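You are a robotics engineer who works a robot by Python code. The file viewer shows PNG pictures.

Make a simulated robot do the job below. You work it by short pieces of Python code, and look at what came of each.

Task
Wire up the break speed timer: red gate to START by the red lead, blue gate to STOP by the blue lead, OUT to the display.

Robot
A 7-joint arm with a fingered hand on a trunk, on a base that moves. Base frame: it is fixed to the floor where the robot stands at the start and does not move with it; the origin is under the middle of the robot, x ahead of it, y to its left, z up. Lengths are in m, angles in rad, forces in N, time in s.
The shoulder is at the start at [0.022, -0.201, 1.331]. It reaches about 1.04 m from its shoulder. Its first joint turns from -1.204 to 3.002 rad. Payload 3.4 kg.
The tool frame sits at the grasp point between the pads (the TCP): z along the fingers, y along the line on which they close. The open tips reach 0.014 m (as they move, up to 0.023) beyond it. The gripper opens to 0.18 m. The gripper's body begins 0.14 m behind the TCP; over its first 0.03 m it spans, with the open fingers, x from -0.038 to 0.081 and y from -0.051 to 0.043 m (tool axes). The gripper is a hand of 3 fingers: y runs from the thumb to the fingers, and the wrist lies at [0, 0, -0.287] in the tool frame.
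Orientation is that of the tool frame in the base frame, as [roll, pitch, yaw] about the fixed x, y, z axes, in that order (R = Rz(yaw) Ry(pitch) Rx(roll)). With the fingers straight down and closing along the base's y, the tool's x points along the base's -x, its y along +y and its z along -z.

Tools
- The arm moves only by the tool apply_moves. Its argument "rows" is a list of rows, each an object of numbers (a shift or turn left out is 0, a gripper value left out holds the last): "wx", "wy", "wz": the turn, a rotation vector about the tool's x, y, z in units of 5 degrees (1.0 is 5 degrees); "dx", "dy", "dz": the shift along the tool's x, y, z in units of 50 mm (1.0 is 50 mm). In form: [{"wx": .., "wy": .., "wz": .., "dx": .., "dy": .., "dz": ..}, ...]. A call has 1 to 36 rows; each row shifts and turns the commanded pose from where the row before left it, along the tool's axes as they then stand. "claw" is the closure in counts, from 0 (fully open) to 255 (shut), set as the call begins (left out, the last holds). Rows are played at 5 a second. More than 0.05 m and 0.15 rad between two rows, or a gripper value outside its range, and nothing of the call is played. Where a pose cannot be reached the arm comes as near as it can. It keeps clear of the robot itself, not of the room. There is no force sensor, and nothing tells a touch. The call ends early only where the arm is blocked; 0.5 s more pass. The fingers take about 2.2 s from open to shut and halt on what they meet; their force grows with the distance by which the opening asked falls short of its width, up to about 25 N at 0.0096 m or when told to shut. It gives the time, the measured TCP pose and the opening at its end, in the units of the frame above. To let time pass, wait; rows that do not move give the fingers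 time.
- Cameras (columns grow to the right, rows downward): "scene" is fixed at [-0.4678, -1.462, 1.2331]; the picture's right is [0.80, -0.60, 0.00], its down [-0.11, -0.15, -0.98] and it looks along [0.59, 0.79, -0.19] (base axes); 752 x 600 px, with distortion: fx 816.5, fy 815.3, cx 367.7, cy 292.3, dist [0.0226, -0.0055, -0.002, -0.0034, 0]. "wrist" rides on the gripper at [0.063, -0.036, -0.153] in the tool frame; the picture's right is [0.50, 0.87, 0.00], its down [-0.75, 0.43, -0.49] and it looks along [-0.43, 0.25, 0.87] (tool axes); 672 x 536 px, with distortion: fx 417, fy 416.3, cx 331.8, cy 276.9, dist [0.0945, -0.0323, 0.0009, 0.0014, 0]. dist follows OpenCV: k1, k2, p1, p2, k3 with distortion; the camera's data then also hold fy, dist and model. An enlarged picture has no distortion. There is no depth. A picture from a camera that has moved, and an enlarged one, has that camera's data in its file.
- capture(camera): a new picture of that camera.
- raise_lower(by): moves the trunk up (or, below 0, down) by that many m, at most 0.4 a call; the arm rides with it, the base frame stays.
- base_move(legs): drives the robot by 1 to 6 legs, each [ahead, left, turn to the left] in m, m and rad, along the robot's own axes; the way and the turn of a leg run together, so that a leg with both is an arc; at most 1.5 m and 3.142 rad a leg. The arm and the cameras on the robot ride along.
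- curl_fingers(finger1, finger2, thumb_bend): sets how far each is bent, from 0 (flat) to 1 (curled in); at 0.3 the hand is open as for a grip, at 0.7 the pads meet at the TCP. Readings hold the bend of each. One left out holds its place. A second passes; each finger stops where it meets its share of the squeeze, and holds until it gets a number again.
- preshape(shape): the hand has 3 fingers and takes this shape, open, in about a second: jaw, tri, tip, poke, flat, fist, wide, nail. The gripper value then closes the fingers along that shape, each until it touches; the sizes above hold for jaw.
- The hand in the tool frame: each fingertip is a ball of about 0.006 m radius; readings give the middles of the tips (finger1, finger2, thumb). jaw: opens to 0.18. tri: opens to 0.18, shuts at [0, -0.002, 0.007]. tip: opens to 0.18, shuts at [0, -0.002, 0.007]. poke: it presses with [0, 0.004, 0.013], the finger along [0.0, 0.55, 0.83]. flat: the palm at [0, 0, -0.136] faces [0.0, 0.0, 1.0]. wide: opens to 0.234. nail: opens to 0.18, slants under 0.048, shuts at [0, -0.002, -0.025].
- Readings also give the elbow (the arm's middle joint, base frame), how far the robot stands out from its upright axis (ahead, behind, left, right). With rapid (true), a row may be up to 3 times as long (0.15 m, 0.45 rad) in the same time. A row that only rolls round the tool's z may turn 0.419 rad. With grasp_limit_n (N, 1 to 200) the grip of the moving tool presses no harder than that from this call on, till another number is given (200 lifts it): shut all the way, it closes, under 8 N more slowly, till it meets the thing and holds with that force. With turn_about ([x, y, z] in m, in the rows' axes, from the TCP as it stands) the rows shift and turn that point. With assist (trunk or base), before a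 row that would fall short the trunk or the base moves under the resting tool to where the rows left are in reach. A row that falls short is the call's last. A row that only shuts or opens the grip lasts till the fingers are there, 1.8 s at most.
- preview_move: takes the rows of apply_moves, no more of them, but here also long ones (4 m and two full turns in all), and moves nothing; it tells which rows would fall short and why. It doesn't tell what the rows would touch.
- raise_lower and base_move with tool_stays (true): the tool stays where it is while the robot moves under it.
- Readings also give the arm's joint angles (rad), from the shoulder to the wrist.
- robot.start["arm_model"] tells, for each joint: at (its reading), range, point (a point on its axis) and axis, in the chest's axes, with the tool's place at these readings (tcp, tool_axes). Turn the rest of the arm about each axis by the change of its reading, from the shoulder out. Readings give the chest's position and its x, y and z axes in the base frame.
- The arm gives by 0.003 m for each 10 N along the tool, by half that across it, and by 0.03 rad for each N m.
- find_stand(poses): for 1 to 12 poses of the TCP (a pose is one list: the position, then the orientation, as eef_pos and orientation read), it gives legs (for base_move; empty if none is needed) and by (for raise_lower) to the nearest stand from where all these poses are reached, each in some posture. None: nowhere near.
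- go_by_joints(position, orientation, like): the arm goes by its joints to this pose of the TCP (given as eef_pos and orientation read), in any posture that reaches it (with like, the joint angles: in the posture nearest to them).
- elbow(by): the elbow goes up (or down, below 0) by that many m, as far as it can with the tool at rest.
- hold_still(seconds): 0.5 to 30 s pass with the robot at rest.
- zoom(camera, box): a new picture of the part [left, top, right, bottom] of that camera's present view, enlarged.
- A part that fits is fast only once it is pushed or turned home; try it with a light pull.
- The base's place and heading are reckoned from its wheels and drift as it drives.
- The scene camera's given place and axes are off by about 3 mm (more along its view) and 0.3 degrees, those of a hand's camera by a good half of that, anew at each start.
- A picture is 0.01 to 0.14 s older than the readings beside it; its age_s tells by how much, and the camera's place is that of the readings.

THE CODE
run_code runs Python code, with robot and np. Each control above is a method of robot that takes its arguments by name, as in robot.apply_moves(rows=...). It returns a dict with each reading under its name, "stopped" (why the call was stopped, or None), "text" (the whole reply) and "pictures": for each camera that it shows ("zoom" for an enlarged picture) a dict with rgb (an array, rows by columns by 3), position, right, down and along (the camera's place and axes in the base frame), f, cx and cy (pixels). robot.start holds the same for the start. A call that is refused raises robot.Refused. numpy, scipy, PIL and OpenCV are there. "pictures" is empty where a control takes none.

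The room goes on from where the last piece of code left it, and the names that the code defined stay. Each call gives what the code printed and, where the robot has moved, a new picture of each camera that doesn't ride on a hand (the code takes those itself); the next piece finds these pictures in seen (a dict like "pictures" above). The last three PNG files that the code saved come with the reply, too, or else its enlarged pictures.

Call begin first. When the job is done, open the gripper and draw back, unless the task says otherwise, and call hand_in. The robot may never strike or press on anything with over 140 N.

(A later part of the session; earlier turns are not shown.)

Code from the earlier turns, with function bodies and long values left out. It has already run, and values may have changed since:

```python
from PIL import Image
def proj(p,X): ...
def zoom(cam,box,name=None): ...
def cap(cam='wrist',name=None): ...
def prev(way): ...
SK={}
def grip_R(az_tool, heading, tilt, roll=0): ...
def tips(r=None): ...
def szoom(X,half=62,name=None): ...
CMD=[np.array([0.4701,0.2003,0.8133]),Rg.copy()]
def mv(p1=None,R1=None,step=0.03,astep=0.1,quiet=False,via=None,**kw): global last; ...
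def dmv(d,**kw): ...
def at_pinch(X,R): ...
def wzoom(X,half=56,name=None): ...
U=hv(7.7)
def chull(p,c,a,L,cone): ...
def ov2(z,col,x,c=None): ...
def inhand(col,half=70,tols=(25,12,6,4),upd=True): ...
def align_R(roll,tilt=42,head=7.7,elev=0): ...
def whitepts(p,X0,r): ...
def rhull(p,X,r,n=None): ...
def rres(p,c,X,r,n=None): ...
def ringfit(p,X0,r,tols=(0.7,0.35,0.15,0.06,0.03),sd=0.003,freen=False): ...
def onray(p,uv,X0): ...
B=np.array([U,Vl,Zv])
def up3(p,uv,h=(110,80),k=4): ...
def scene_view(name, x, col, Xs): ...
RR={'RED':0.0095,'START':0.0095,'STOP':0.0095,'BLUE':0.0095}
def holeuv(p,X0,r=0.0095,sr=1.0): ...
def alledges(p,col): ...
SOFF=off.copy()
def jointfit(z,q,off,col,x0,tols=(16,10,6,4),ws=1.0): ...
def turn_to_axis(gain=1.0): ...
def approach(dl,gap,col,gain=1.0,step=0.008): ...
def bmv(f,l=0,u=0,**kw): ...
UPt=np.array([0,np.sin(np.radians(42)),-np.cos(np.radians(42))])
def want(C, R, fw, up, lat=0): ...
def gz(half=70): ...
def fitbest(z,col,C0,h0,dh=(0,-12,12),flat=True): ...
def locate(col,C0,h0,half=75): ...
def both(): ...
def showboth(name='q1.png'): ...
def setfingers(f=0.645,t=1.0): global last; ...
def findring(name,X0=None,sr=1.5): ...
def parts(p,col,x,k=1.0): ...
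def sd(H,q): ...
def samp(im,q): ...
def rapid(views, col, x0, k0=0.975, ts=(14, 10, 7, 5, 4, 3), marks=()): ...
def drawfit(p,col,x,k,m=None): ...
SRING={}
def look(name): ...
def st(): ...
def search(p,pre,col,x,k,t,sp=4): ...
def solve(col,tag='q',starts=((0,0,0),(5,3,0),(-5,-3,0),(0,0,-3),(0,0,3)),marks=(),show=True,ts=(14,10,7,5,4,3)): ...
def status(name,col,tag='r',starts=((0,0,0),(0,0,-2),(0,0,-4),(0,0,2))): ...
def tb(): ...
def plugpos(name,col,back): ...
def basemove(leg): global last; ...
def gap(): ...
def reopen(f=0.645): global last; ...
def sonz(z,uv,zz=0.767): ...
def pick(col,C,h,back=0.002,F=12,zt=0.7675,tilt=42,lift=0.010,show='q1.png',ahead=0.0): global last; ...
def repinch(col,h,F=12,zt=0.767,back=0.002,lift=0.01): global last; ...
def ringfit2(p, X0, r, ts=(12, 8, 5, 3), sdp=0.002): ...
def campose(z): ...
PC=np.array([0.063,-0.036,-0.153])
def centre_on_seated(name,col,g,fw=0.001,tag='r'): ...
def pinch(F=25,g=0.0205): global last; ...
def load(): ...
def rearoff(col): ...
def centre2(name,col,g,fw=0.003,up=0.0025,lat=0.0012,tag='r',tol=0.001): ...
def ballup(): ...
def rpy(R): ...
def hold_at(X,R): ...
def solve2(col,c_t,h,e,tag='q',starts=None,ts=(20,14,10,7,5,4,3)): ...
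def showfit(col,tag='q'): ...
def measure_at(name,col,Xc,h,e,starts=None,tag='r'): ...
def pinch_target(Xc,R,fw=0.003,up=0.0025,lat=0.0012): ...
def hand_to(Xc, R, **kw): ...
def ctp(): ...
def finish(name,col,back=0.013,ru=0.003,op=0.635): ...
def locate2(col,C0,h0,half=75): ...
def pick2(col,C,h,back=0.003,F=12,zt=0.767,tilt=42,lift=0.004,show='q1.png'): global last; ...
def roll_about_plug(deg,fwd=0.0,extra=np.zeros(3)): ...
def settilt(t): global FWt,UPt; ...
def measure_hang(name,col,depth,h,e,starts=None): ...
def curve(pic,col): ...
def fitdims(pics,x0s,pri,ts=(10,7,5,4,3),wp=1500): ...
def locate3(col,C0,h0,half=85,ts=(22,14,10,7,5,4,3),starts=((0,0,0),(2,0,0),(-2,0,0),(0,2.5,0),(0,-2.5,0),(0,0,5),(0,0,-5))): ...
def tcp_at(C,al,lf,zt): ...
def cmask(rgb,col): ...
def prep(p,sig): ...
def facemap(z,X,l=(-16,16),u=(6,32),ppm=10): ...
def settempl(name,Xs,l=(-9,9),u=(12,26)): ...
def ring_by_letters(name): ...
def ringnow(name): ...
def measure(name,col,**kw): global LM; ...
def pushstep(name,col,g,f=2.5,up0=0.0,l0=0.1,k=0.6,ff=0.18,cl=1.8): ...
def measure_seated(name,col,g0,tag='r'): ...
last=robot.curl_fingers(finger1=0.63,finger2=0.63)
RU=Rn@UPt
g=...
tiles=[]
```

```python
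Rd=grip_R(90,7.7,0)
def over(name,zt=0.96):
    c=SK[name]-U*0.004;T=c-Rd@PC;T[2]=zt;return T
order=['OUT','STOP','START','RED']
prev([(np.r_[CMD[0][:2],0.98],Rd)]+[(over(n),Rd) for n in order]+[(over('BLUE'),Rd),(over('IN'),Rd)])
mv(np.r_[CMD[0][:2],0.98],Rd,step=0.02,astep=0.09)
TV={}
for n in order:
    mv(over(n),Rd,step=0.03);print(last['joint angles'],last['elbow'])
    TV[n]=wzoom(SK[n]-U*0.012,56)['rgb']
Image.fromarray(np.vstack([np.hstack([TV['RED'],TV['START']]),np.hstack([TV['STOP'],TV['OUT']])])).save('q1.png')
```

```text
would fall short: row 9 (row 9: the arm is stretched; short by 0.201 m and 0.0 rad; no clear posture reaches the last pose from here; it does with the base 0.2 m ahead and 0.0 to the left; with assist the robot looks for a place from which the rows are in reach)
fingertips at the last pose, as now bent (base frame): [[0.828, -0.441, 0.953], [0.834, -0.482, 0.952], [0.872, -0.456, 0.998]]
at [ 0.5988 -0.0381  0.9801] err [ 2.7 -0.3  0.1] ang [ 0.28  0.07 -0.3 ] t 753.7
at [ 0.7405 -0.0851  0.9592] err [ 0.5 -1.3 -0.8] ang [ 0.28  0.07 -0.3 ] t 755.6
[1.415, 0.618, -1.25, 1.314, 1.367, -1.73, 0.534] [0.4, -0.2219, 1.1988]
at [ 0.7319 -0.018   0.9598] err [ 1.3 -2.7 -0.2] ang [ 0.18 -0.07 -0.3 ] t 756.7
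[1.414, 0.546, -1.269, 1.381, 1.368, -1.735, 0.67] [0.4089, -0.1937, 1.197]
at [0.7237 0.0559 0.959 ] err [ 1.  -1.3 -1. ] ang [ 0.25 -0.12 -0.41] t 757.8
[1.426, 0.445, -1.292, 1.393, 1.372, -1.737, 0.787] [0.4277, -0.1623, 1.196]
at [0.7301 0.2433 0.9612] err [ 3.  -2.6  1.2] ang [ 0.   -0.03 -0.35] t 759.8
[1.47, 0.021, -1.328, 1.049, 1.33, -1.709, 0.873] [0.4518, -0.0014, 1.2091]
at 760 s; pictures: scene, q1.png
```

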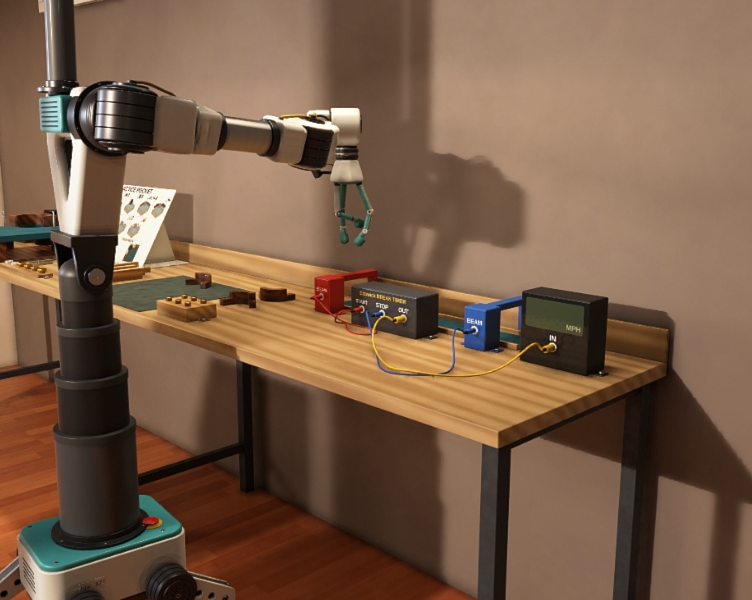

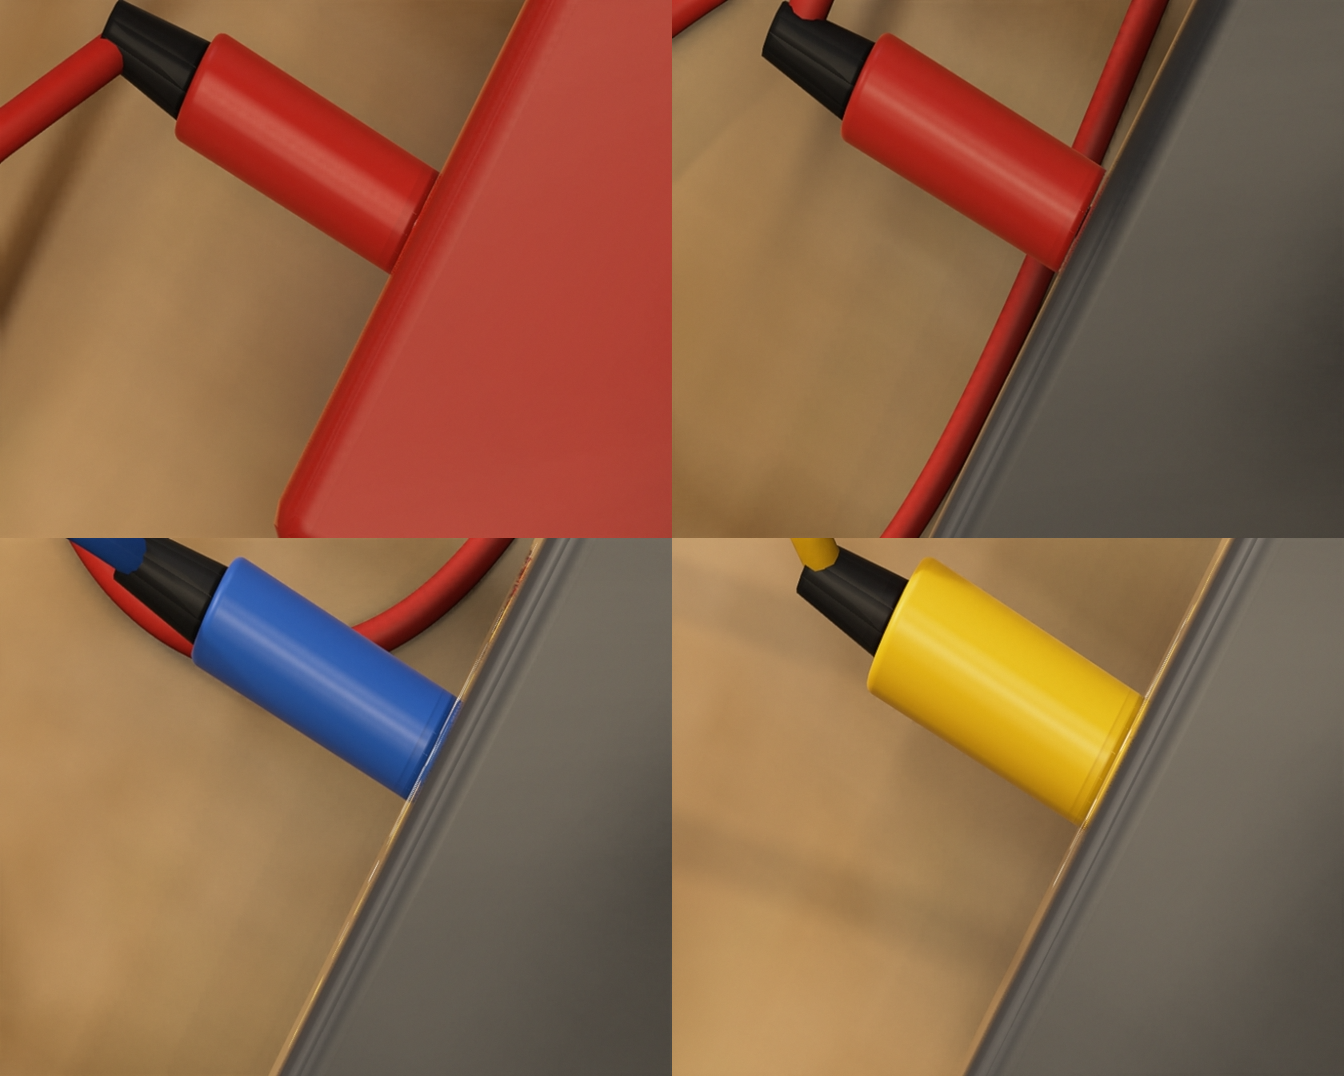

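```python
settilt(50)
Rn=grip_R(90,7.7,50,-25);RU=Rn@UPt
X0=np.array([0.6812,0.1130,0.8062]);Xc=X0-U*0.013
Rm=grip_R(90,7.7,25,-12)
way=[(at_pinch([0.66,0.15,0.96],Rm),Rm),(pinch_target(Xc-U*0.02+[0,0,0.09],Rn),Rn),(pinch_target(Xc-U*0.004+RU*0.03,Rn),Rn)]
prev(way+[(pinch_target(Xc+U*0.012,Rn),Rn)])
mv(way[1][0],way[1][1],via=way[:1],step=0.02,astep=0.09);print(last['joint angles'],last['elbow'])
setfingers(0.64,1.0)
mv(way[2][0],step=0.012);print(last['joint angles'],last['elbow'])
z=wzoom(X0,60);Xs,i2,r,n=ringfit2(z,X0,RR['START'],ts=(40,24,12,8,5,3),sdp=0.0003);print(Xs,r,n)
Image.fromarray(np.hstack([i2[:536],cap()['rgb']])).save('q1.png')
```

```text
every row is in reach
fingertips at the last pose, as now bent (base frame): [[0.677, 0.133, 0.798], [0.684, 0.095, 0.815], [0.669, 0.139, 0.863]]
at [0.6388 0.1032 0.8943] err [ 2.4 -1.4  0.3] ang [ 0.18 -0.34 -0.19] t 762.9
[1.248, 0.562, -1.925, 2.135, 0.124, -1.689, 1.447] [0.389, -0.2021, 1.1241]
[0.64, 0.64, 1.0] [[0.0169, 0.0095, 0.0073], [-0.0179, 0.0094, 0.0067], [0.0001, 0.0544, -0.038]]
at [0.6515 0.1196 0.8316] err [1.  0.3 0.4] ang [ 0.05 -0.25 -0.24] t 766.4
[1.175, 0.492, -1.965, 1.965, 0.061, -1.604, 1.492] [0.3872, -0.1811, 1.0948]
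[0.6795 0.1116 0.8068] 0.42321751672795926 127
at 766 s; pictures: scene, q1.png
```

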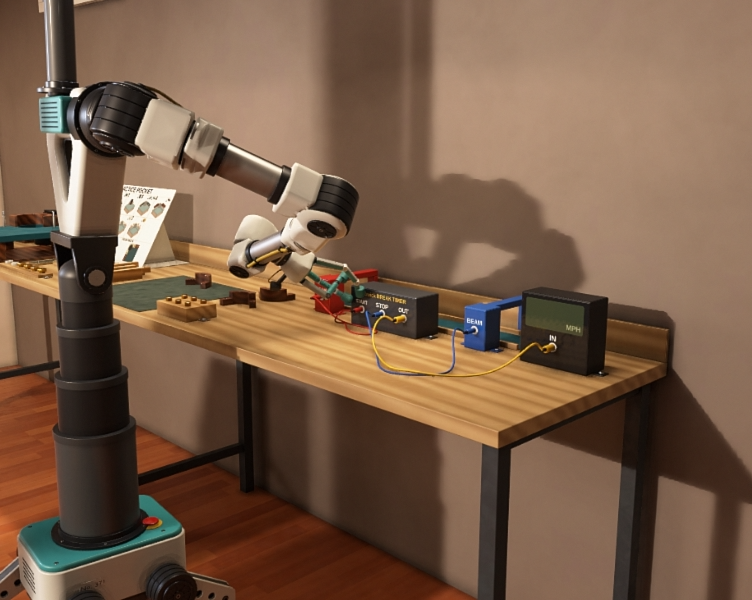

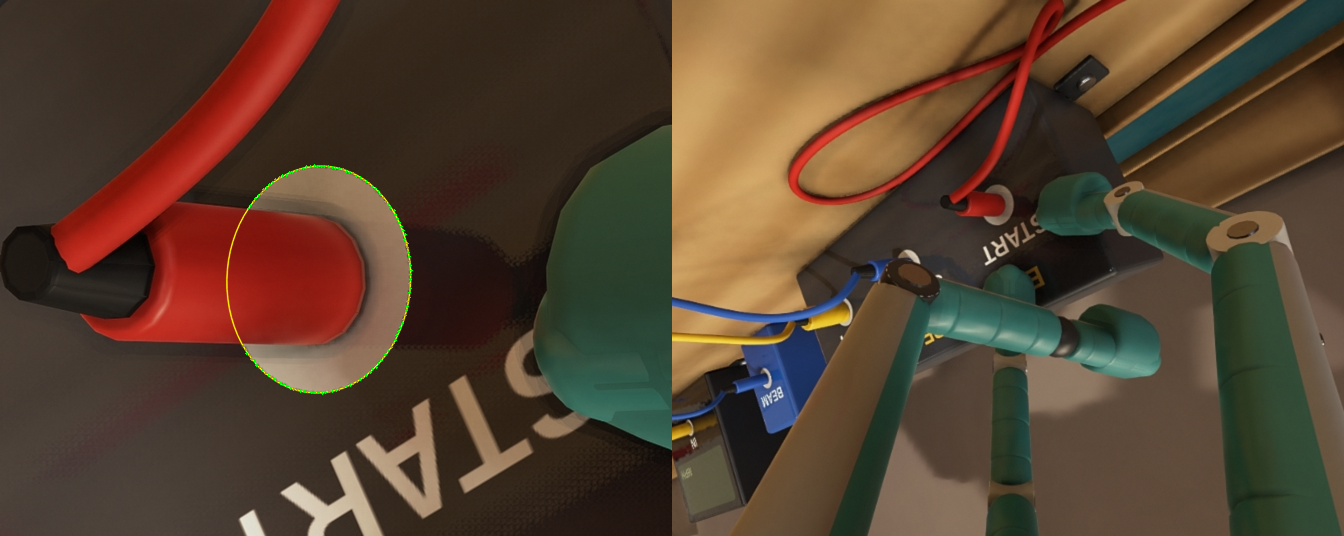

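```python
SK['START']=Xs.copy()
T=settempl('START',Xs,l=(-17,4),u=(12,25));print(ring_by_letters('START'));Image.fromarray(T.astype(np.uint8)).save('q3.png')
print(measure_seated('START','red',0.2));ctp()
hand_to(LM['x'][:3],Rn,up=-0.003,fw=0.004)
print(measure_seated('START','red',0.2));ctp()
hand_to(LM['x'][:3],Rn,up=0.0022,fw=0.004)
print(measure_seated('START','red',0.2));ctp();print(rearoff('red'))
```

```text
(array([0.6795, 0.1116, 0.8068]), np.float32(0.9999236))
socket [0.6795 0.1116 0.8068]
h,e [8.1 0. ] k 0.988 score 234 tool c [ 0.0018 -0.0132  0.0274] tips [[0.0169, 0.0095, 0.0073], [-0.0179, 0.0094, 0.0067]] 
 socket-tip (fwd,left,up) mm [-13.2   0.3   0.1]
   gap to face -0.2 mm; centre offset left 0.5 up 0.2
(np.float64(-0.16261882754085732), np.float64(0.4897306709344358), np.float64(0.16122364170001457))
lat 1.8 fw 2.9 up -28.2
at [0.6513 0.1078 0.8076] err [ 0.3 -1.3 -0.6] ang [ 0.05 -0.25 -0.24] t 768.3
socket [0.6793 0.1129 0.8063]
h,e [8.9 0.5] k 0.977 score 209 tool c [0.0023 0.0069 0.0105] tips [[0.0169, 0.0095, 0.0073], [-0.0179, 0.0094, 0.0067]] 
 socket-tip (fwd,left,up) mm [-13.5  -0.1  -0.3]
   gap to face -0.5 mm; centre offset left 0.5 up -0.1
(np.float64(-0.5020187379953356), np.float64(0.4905061048102186), np.float64(-0.05500186073992275))
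lat 2.3 fw 3.0 up -2.0
at [0.6526 0.1076 0.8037] err [ 2.6 -0.6 -0.3] ang [ 0.18 -0.34 -0.13] t 769.1
socket [0.6793 0.1128 0.8069]
h,e [8.6 0.5] k 0.988 score 216 tool c [0.0001 0.0106 0.0099] tips [[0.0169, 0.0095, 0.0073], [-0.0179, 0.0094, 0.0067]] 
 socket-tip (fwd,left,up) mm [-12.9  -0.3  -0.2]
   gap to face 0.1 mm; centre offset left 0.1 up 0.1
(np.float64(0.12908626577401527), np.float64(0.13946377097608767), np.float64(0.06870437172512567))
lat 0.1 fw 4.8 up 1.2
[0.1249 0.5237 0.2882]
at 769 s; pictures: scene, q3.png, r1.png
```

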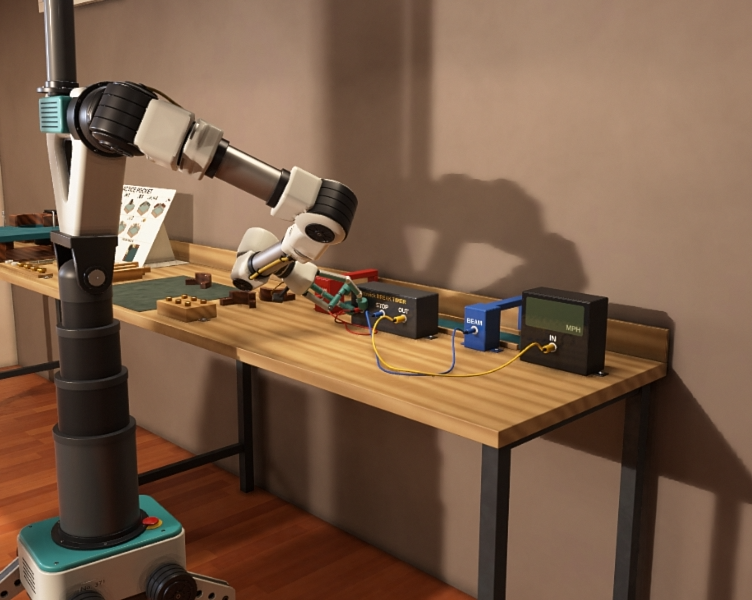

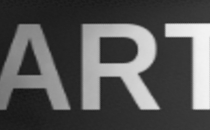

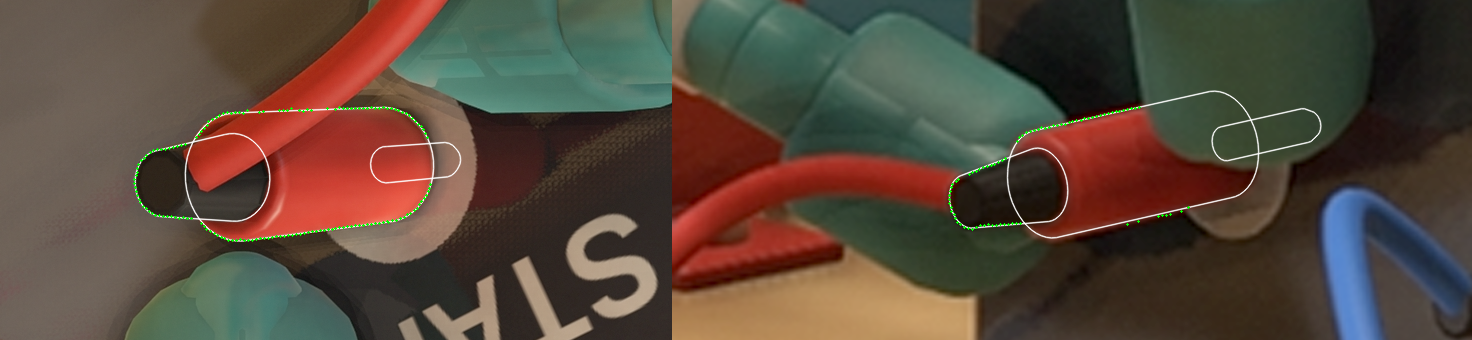

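```python
dmv(-RU*0.001-CMD[1][:,0]*0.0008+U*0.001,step=0.002)
print(measure_seated('START','red',0.2));ctp()
pinch(25)
dmv(U*0.007+RU*0.003,step=0.002);st()
measure_seated('START','red',0.2);g=rearoff('red');print(g,load(),ballup(),gap())
g[0]=1.4
for i in range(5):
    g=pushstep('START','red',np.r_[max(g[0],0)+1.0,g[1:]],f=2.3,k=0.6,ff=0.25,l0=0.4)
    if gap()<0.0162 or max(abs(g[1]),abs(g[2]))>3 or load()[0]>4.0:break
```

```text
at [0.6541 0.1077 0.8019] err [ 2.9  0.5 -1.5] ang [ 0.18 -0.34 -0.13] t 769.8
socket [0.6792 0.1131 0.8063]
h,e [8.7 0.6] k 0.985 score 209 tool c [0.0008 0.0101 0.0075] tips [[0.0169, 0.0095, 0.0073], [-0.0179, 0.0094, 0.0067]] 
 socket-tip (fwd,left,up) mm [-12.9  -0.3  -0.3]
   gap to face 0.1 mm; centre offset left 0.2 up -0.0
(np.float64(0.06338845371911006), np.float64(0.17155023074649023), np.float64(-0.023357853591865485))
lat 0.8 fw 2.7 up 2.5
   tips [[0.0079, 0.0017, 0.0039], [-0.0098, 0.0033, 0.0057]] [0.7, 0.69, 1.0]
gap 0.017863090438107288
at [0.659  0.1083 0.8053] err [ 1.1 -1.1 -0.8] ang [ 0.19 -0.39  0.01] t 772.4
   tips [[0.0077, -0.0003, 0.0032], [-0.0107, -0.0002, 0.0036]] [0.71, 0.7, 1.0]
socket [0.6792 0.1135 0.8063]
h,e [8.  1.7] k 0.983 score 176 tool c [0.0015 0.0041 0.0046] tips [[0.0077, -0.0003, 0.0032], [-0.0107, -0.0002, 0.0036]] 
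 socket-tip (fwd,left,up) mm [-13.4   0.1  -0.2]
   gap to face -0.4 mm; centre offset left 0.3 up 0.5
[-0.4278  0.3828  1.1854] (np.float64(-0.9), np.float64(-2.8)) [-3.7 -2.5] 0.01840461898546123
socket [0.6793 0.1124 0.8054]
h,e [7.9 1.4] k 0.992 score 186 tool c [0.0012 0.0029 0.0052] tips [[0.0083, -0.0022, 0.0019], [-0.0098, -0.0017, 0.0035]] 
 socket-tip (fwd,left,up) mm [-13.5   0.2  -0.1]
   gap to face -0.5 mm; centre offset left 0.3 up 0.5
   REAR [-0.5  0.4  1.1] LOAD (np.float64(-0.5), np.float64(-1.0)) grip 18.2 balls [-5.  -2.1] thumb -13.0 j [0.033, -1.538, 1.511]
socket [0.6791 0.1144 0.8066]
h,e [7.8 0.6] k 0.988 score 173 tool c [0.0018 0.0005 0.0029] tips [[0.0081, -0.0034, 0.0021], [-0.0099, -0.0036, 0.003]] 
 socket-tip (fwd,left,up) mm [-14.    0.5  -0.1]
   gap to face -1.0 mm; centre offset left 0.6 up 0.2
   REAR [-1.   0.6  0.5] LOAD (np.float64(0.9), np.float64(-2.4)) grip 18.0 balls [-2.8 -2.8] thumb -12.0 j [0.044, -1.536, 1.504]
socket [0.6792 0.1133 0.8081]
h,e [8.  0.6] k 0.991 score 177 tool c [0.0013 0.0001 0.0033] tips [[0.0082, -0.0043, 0.0007], [-0.0105, -0.0039, 0.0031]] 
 socket-tip (fwd,left,up) mm [-13.9   0.4  -0. ]
   gap to face -0.9 mm; centre offset left 0.5 up 0.2
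   REAR [-0.9  0.6  0.5] LOAD (np.float64(2.6), np.float64(0.0)) grip 18.9 balls [-3.8 -2.4] thumb -11.3 j [0.045, -1.536, 1.503]
socket [0.6793 0.1124 0.8067]
h,e [8.2 0. ] k 0.994 score 194 tool c [ 0.0009 -0.0014  0.0034] tips [[0.0069, -0.0052, 0.0016], [-0.011, -0.0053, 0.0019]] 
 socket-tip (fwd,left,up) mm [-13.6   0.1   0.1]
   gap to face -0.6 mm; centre offset left 0.3 up 0.1
   REAR [-0.6  0.5  0.1] LOAD (np.float64(2.6), np.float64(1.6)) grip 17.9 balls [-3.7 -1.9] thumb -8.8 j [0.052, -1.532, 1.497]
socket [0.6793 0.1127 0.8072]
h,e [ 7.8 -0.1] k 0.994 score 195 tool c [ 0.0008 -0.0025  0.0023] tips [[0.0067, -0.0057, 0.0005], [-0.0108, -0.0057, 0.0017]] 
 socket-tip (fwd,left,up) mm [-13.7   0.2   0.1]
   gap to face -0.7 mm; centre offset left 0.3 up 0.0
   REAR [-0.7  0.3 -0. ] LOAD (np.float64(2.7), np.float64(2.3)) grip 17.5 balls [-3.  -1.7] thumb -6.7 j [0.054, -1.531, 1.496]
at 776 s; pictures: scene, r1.png
```

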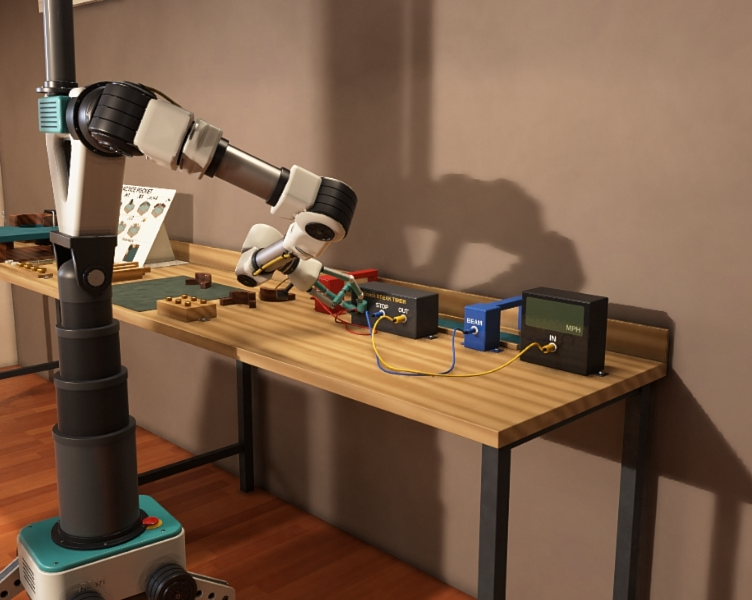

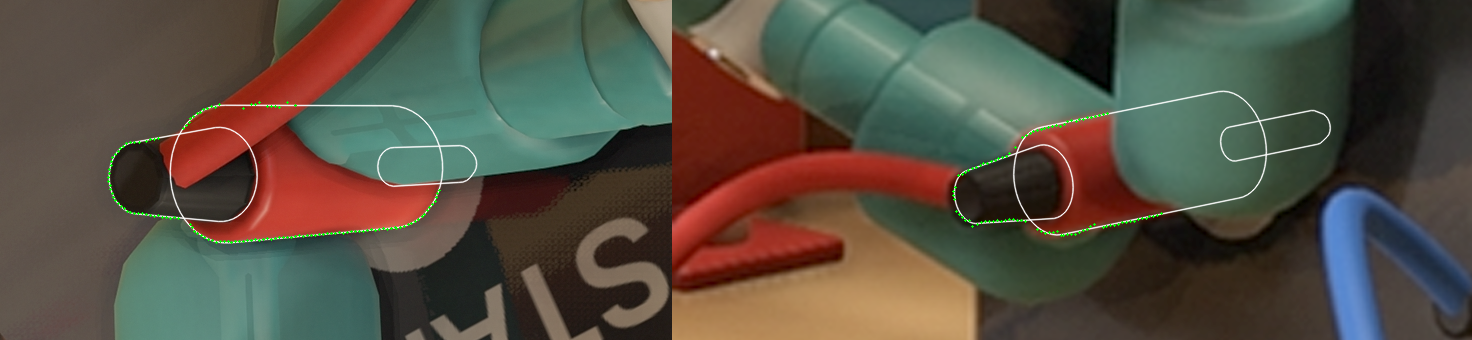

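```python
finish('START','red',back=0.0115,ru=0.0035,op=0.64)
dmv(-U*0.003+RU*0.028,step=0.008)
dmv(-U*0.02+np.array([0,0,0.07]),step=0.015)
mv(np.r_[CMD[0][:2],0.97],Rd,step=0.02,astep=0.09)
for n in ['START','OUT']:
    mv(over(n),Rd,step=0.03);TV[n]=wzoom(SK[n]-U*0.012,56)['rgb']
prev([(over('BLUE',0.93),Rd)])
Image.fromarray(np.hstack([TV['START'],TV['OUT']])).save('q1.png')
```

```text
at [0.6599 0.1083 0.8084] err [ 2.  -1.2  0.8] ang [ 0.21 -0.13 -0.17] t 777.5
   tips [[0.0077, -0.0015, 0.0017], [-0.0099, -0.0012, 0.0027]] [0.71, 0.7, 1.0]
socket [0.6793 0.1128 0.8073]
h,e [ 7.9 -0.2] k 0.987 score 171 tool c [0.002  0.0024 0.0047] tips [[0.0077, -0.0015, 0.0017], [-0.0099, -0.0012, 0.0027]] 
 socket-tip (fwd,left,up) mm [-13.8   0.2  -0. ]
   gap to face -0.8 mm; centre offset left 0.3 up -0.1
PULL (np.float64(-1.8), np.float64(-4.2)) [-0.8335  0.4176 -0.2254]
[0.65, 0.64, 1.0] [[0.0114, 0.0136, 0.0055], [-0.017, 0.0096, 0.0068], [0.0001, 0.0544, -0.038]]
letters weak 0.6434517
letters weak 0.6435448
socket [0.6803 0.1131 0.8065]
h,e [ 8.1 -0.1] k 0.985 score 216 tool c [0.0028 0.006  0.0061] tips [[0.0114, 0.0136, 0.0055], [-0.017, 0.0096, 0.0068]] 
 socket-tip (fwd,left,up) mm [-13.3  -0.1  -0.1]
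   gap to face -0.3 mm; centre offset left 0.0 up -0.2
FREE (np.float64(1.2), np.float64(-1.3)) [-0.255   0.1826 -0.1978]
at [0.6555 0.1206 0.8326] err [ 2.1 -0.2 -0.4] ang [ 0.14 -0.03 -0.05] t 786.7
at [0.6353 0.1177 0.9016] err [ 1.7 -0.4 -1.4] ang [ 0.1  -0.14 -0.05] t 788.3
at [0.6358 0.1183 0.9711] err [2.2 0.2 1.1] ang [-0.05 -0.04  0.1 ] t 791.0
at [0.7216 0.0518 0.9598] err [ 2.  -1.6 -0.2] ang [ 0.06 -0.03  0.1 ] t 792.4
at [ 0.7431 -0.0837  0.9583] err [ 3.1  0.1 -1.7] ang [-0.05 -0.04  0.1 ] t 794.4
would fall short: row 1 (row 1: the arm is stretched; short by 0.008 m and 0.0 rad; the last pose is in reach with the trunk moved by -0.05 m; with assist the robot looks for a place from which the rows are in reach)
fingertips at the last pose, as now bent (base frame): [[0.8, -0.247, 0.923], [0.804, -0.281, 0.924], [0.846, -0.259, 0.969]]
at 794 s; pictures: scene, r1.png, q1.png
```

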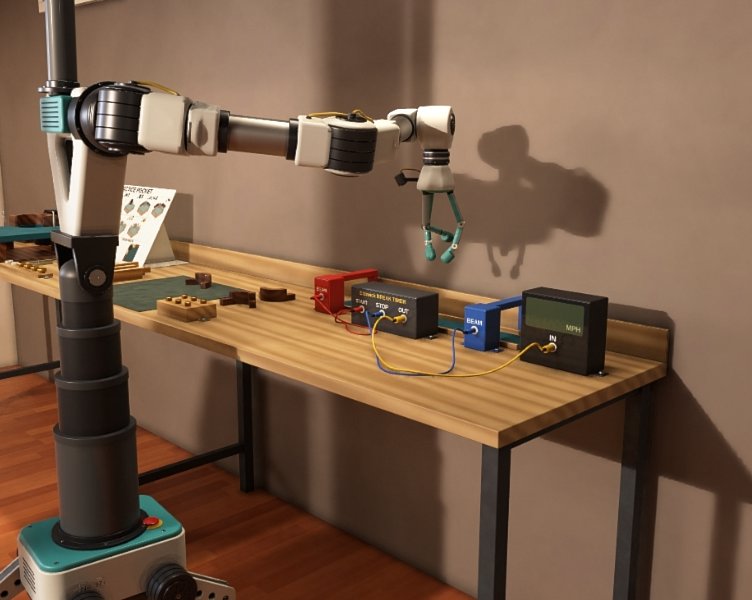

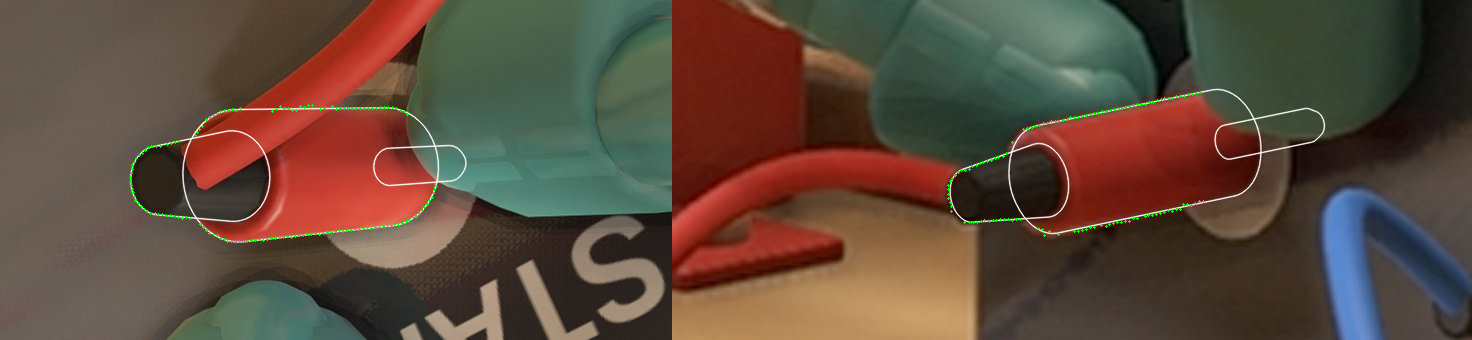

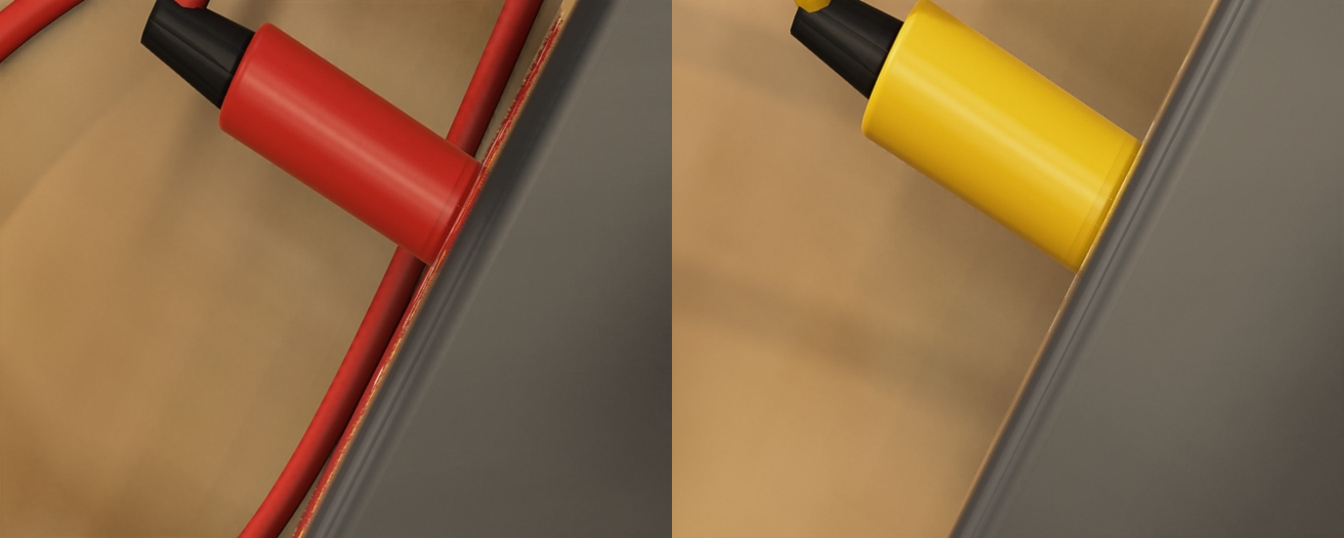

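```python
T=over('BLUE');T=T+B[1]*0.14
prev([(T,Rd)]);mv(T,Rd,step=0.02)
a=wzoom(SK['BLUE']-U*0.012,56)['rgb'];b=wzoom(SK['IN']-U*0.012,56)['rgb']
Image.fromarray(np.hstack([a,b])).save('q1.png')
Rb=grip_R(90,15,25)
prev([([0.50,-0.02,1.03],Rb)])
mv([0.50,-0.02,1.03],Rb,step=0.03)
last=robot.preshape(shape='jaw');last=robot.apply_moves(rows=[{},{}],claw=0)
last=robot.hold_still(seconds=5);print(last['eef_pos'],last['width'],tips())
tiles=[]
for n in ['RED','START','STOP','OUT','BLUE','IN']:
    s=szoom(SK[n]-U*0.02+SOFF);q=up3(s,proj(s,SRING[n]-U*0.018),h=(75,55),k=3);tiles.append(q['rgb'])
Image.fromarray(np.vstack([np.hstack(tiles[:3]),np.hstack(tiles[3:])])).save('q2.png')
now=robot.capture(camera='scene')['pictures']['scene']['rgb']
Image.fromarray(np.vstack([robot.start['pictures']['scene']['rgb'][170:460],now[170:460]])).resize((1504,1160),Image.LANCZOS).save('q3.png')
```

```text
every row is in reach
fingertips at the last pose, as now bent (base frame): [[0.782, -0.109, 0.954], [0.786, -0.142, 0.954], [0.828, -0.12, 1.0]]
at [ 0.7771 -0.1267  0.9594] err [ 1.8 -0.8 -0.6] ang [ 0.06 -0.03  0.1 ] t 795.6
would fall short: row 2 (row 2: joint 4 at its end (1 is at the shoulder); short by 0.031 m and 0.052 rad; another posture of the arm reaches the last pose; with assist the robot looks for a place from which the rows are in reach)
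fingertips at the last pose, as now bent (base frame): [[0.508, 0.001, 1.027], [0.517, -0.032, 1.028], [0.532, -0.01, 1.087]]
at [ 0.5294 -0.0304  1.022 ] err [ 29.4 -10.4  -8. ] ang [-0.35  2.5  -0.94] t 798.4
[0.5295, -0.0304, 1.022] 0.1798 [[ 0.5547  0.0618  1.0347]
 [ 0.5961 -0.1009  1.0335]
 [ 0.4459 -0.051   0.9781]]
at 805 s; pictures: scene, q1.png, q2.png, q3.png
```

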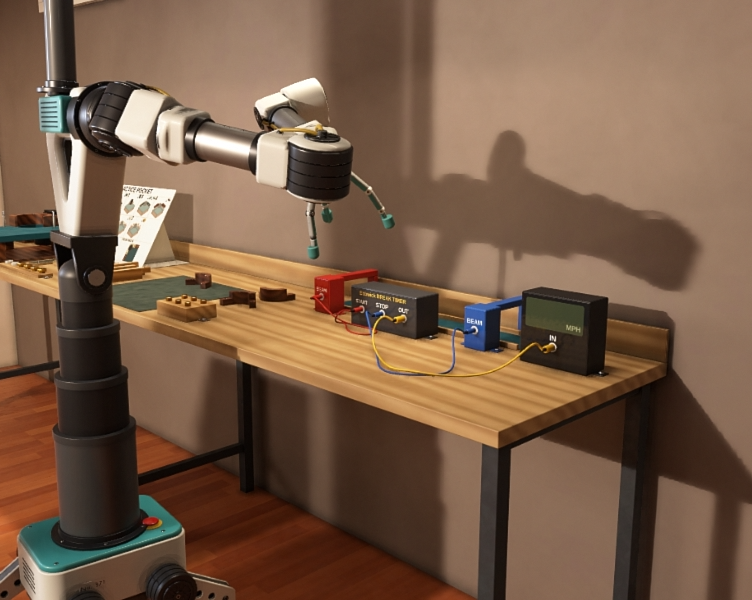

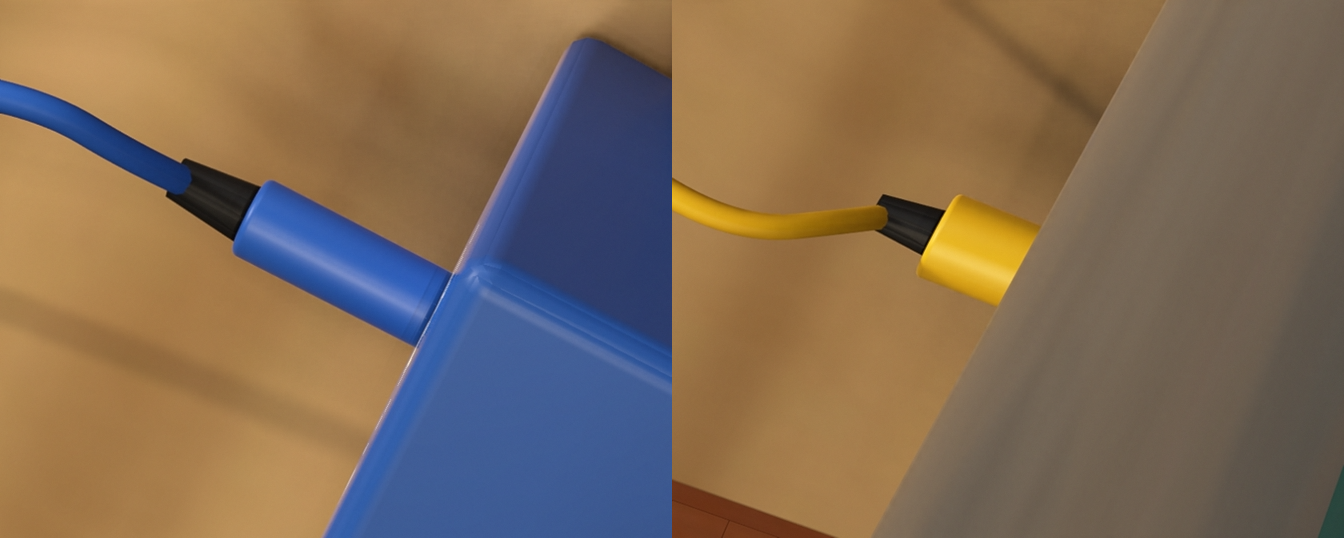

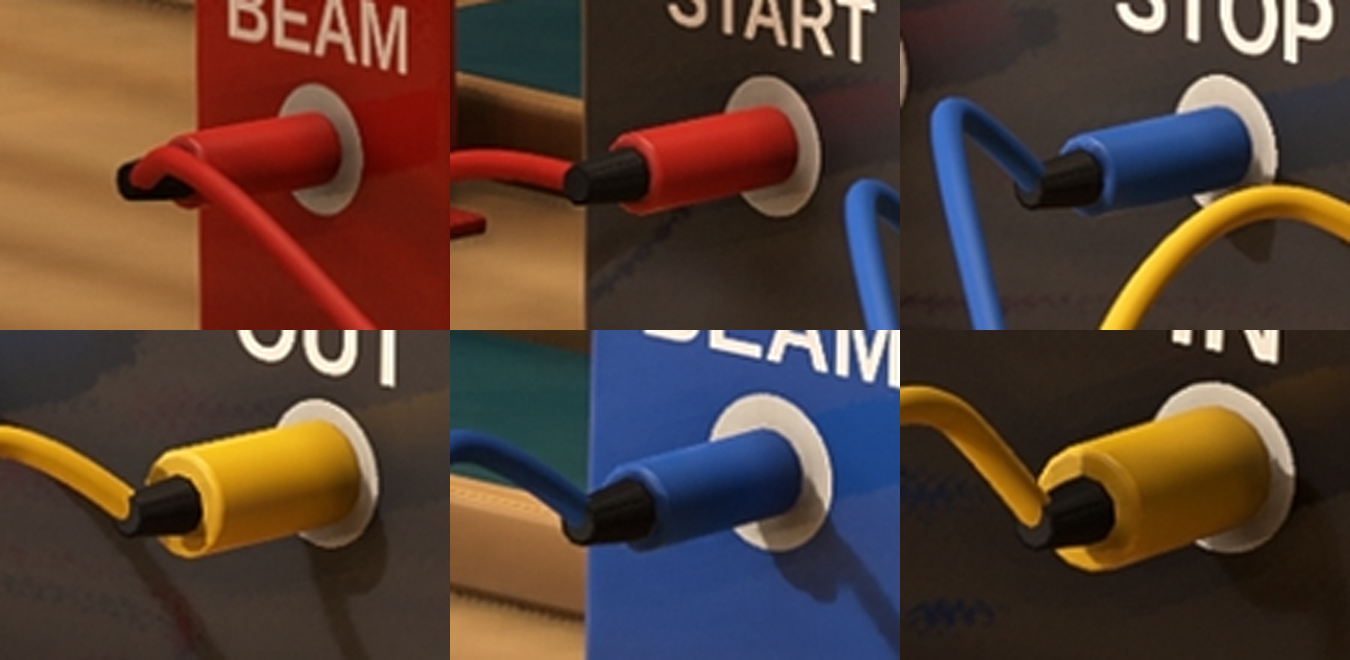

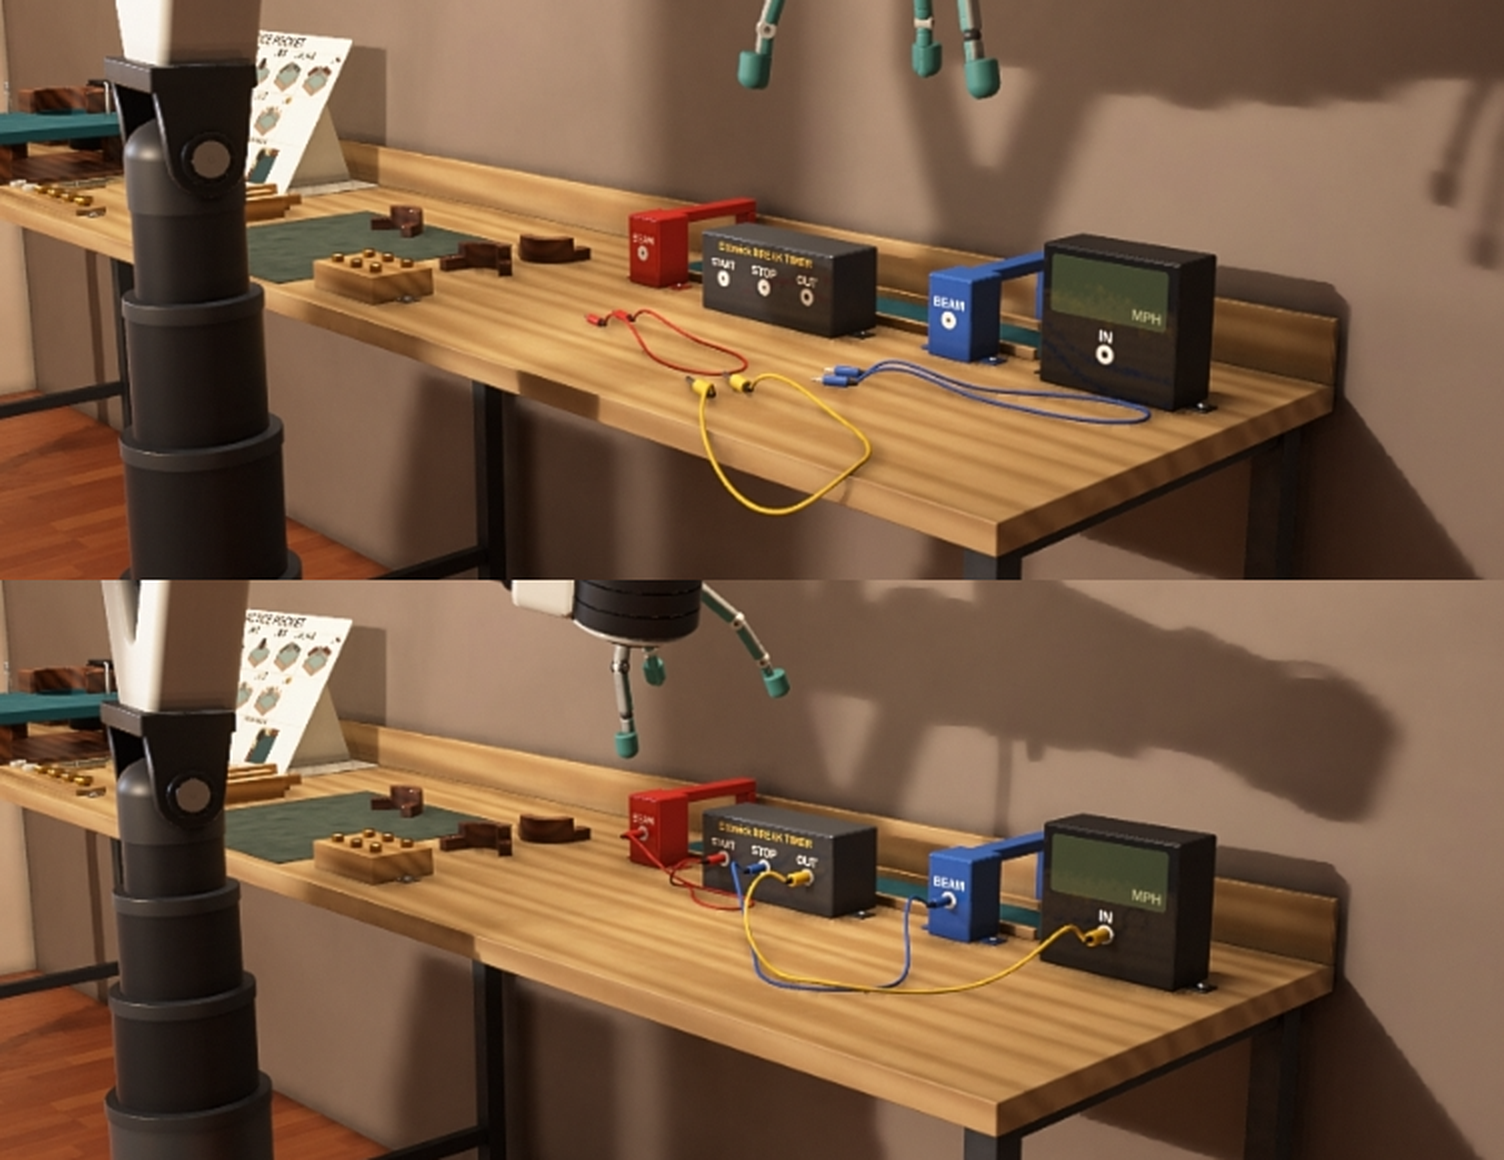

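Request:
hand_in()

```text
Handed in.
```

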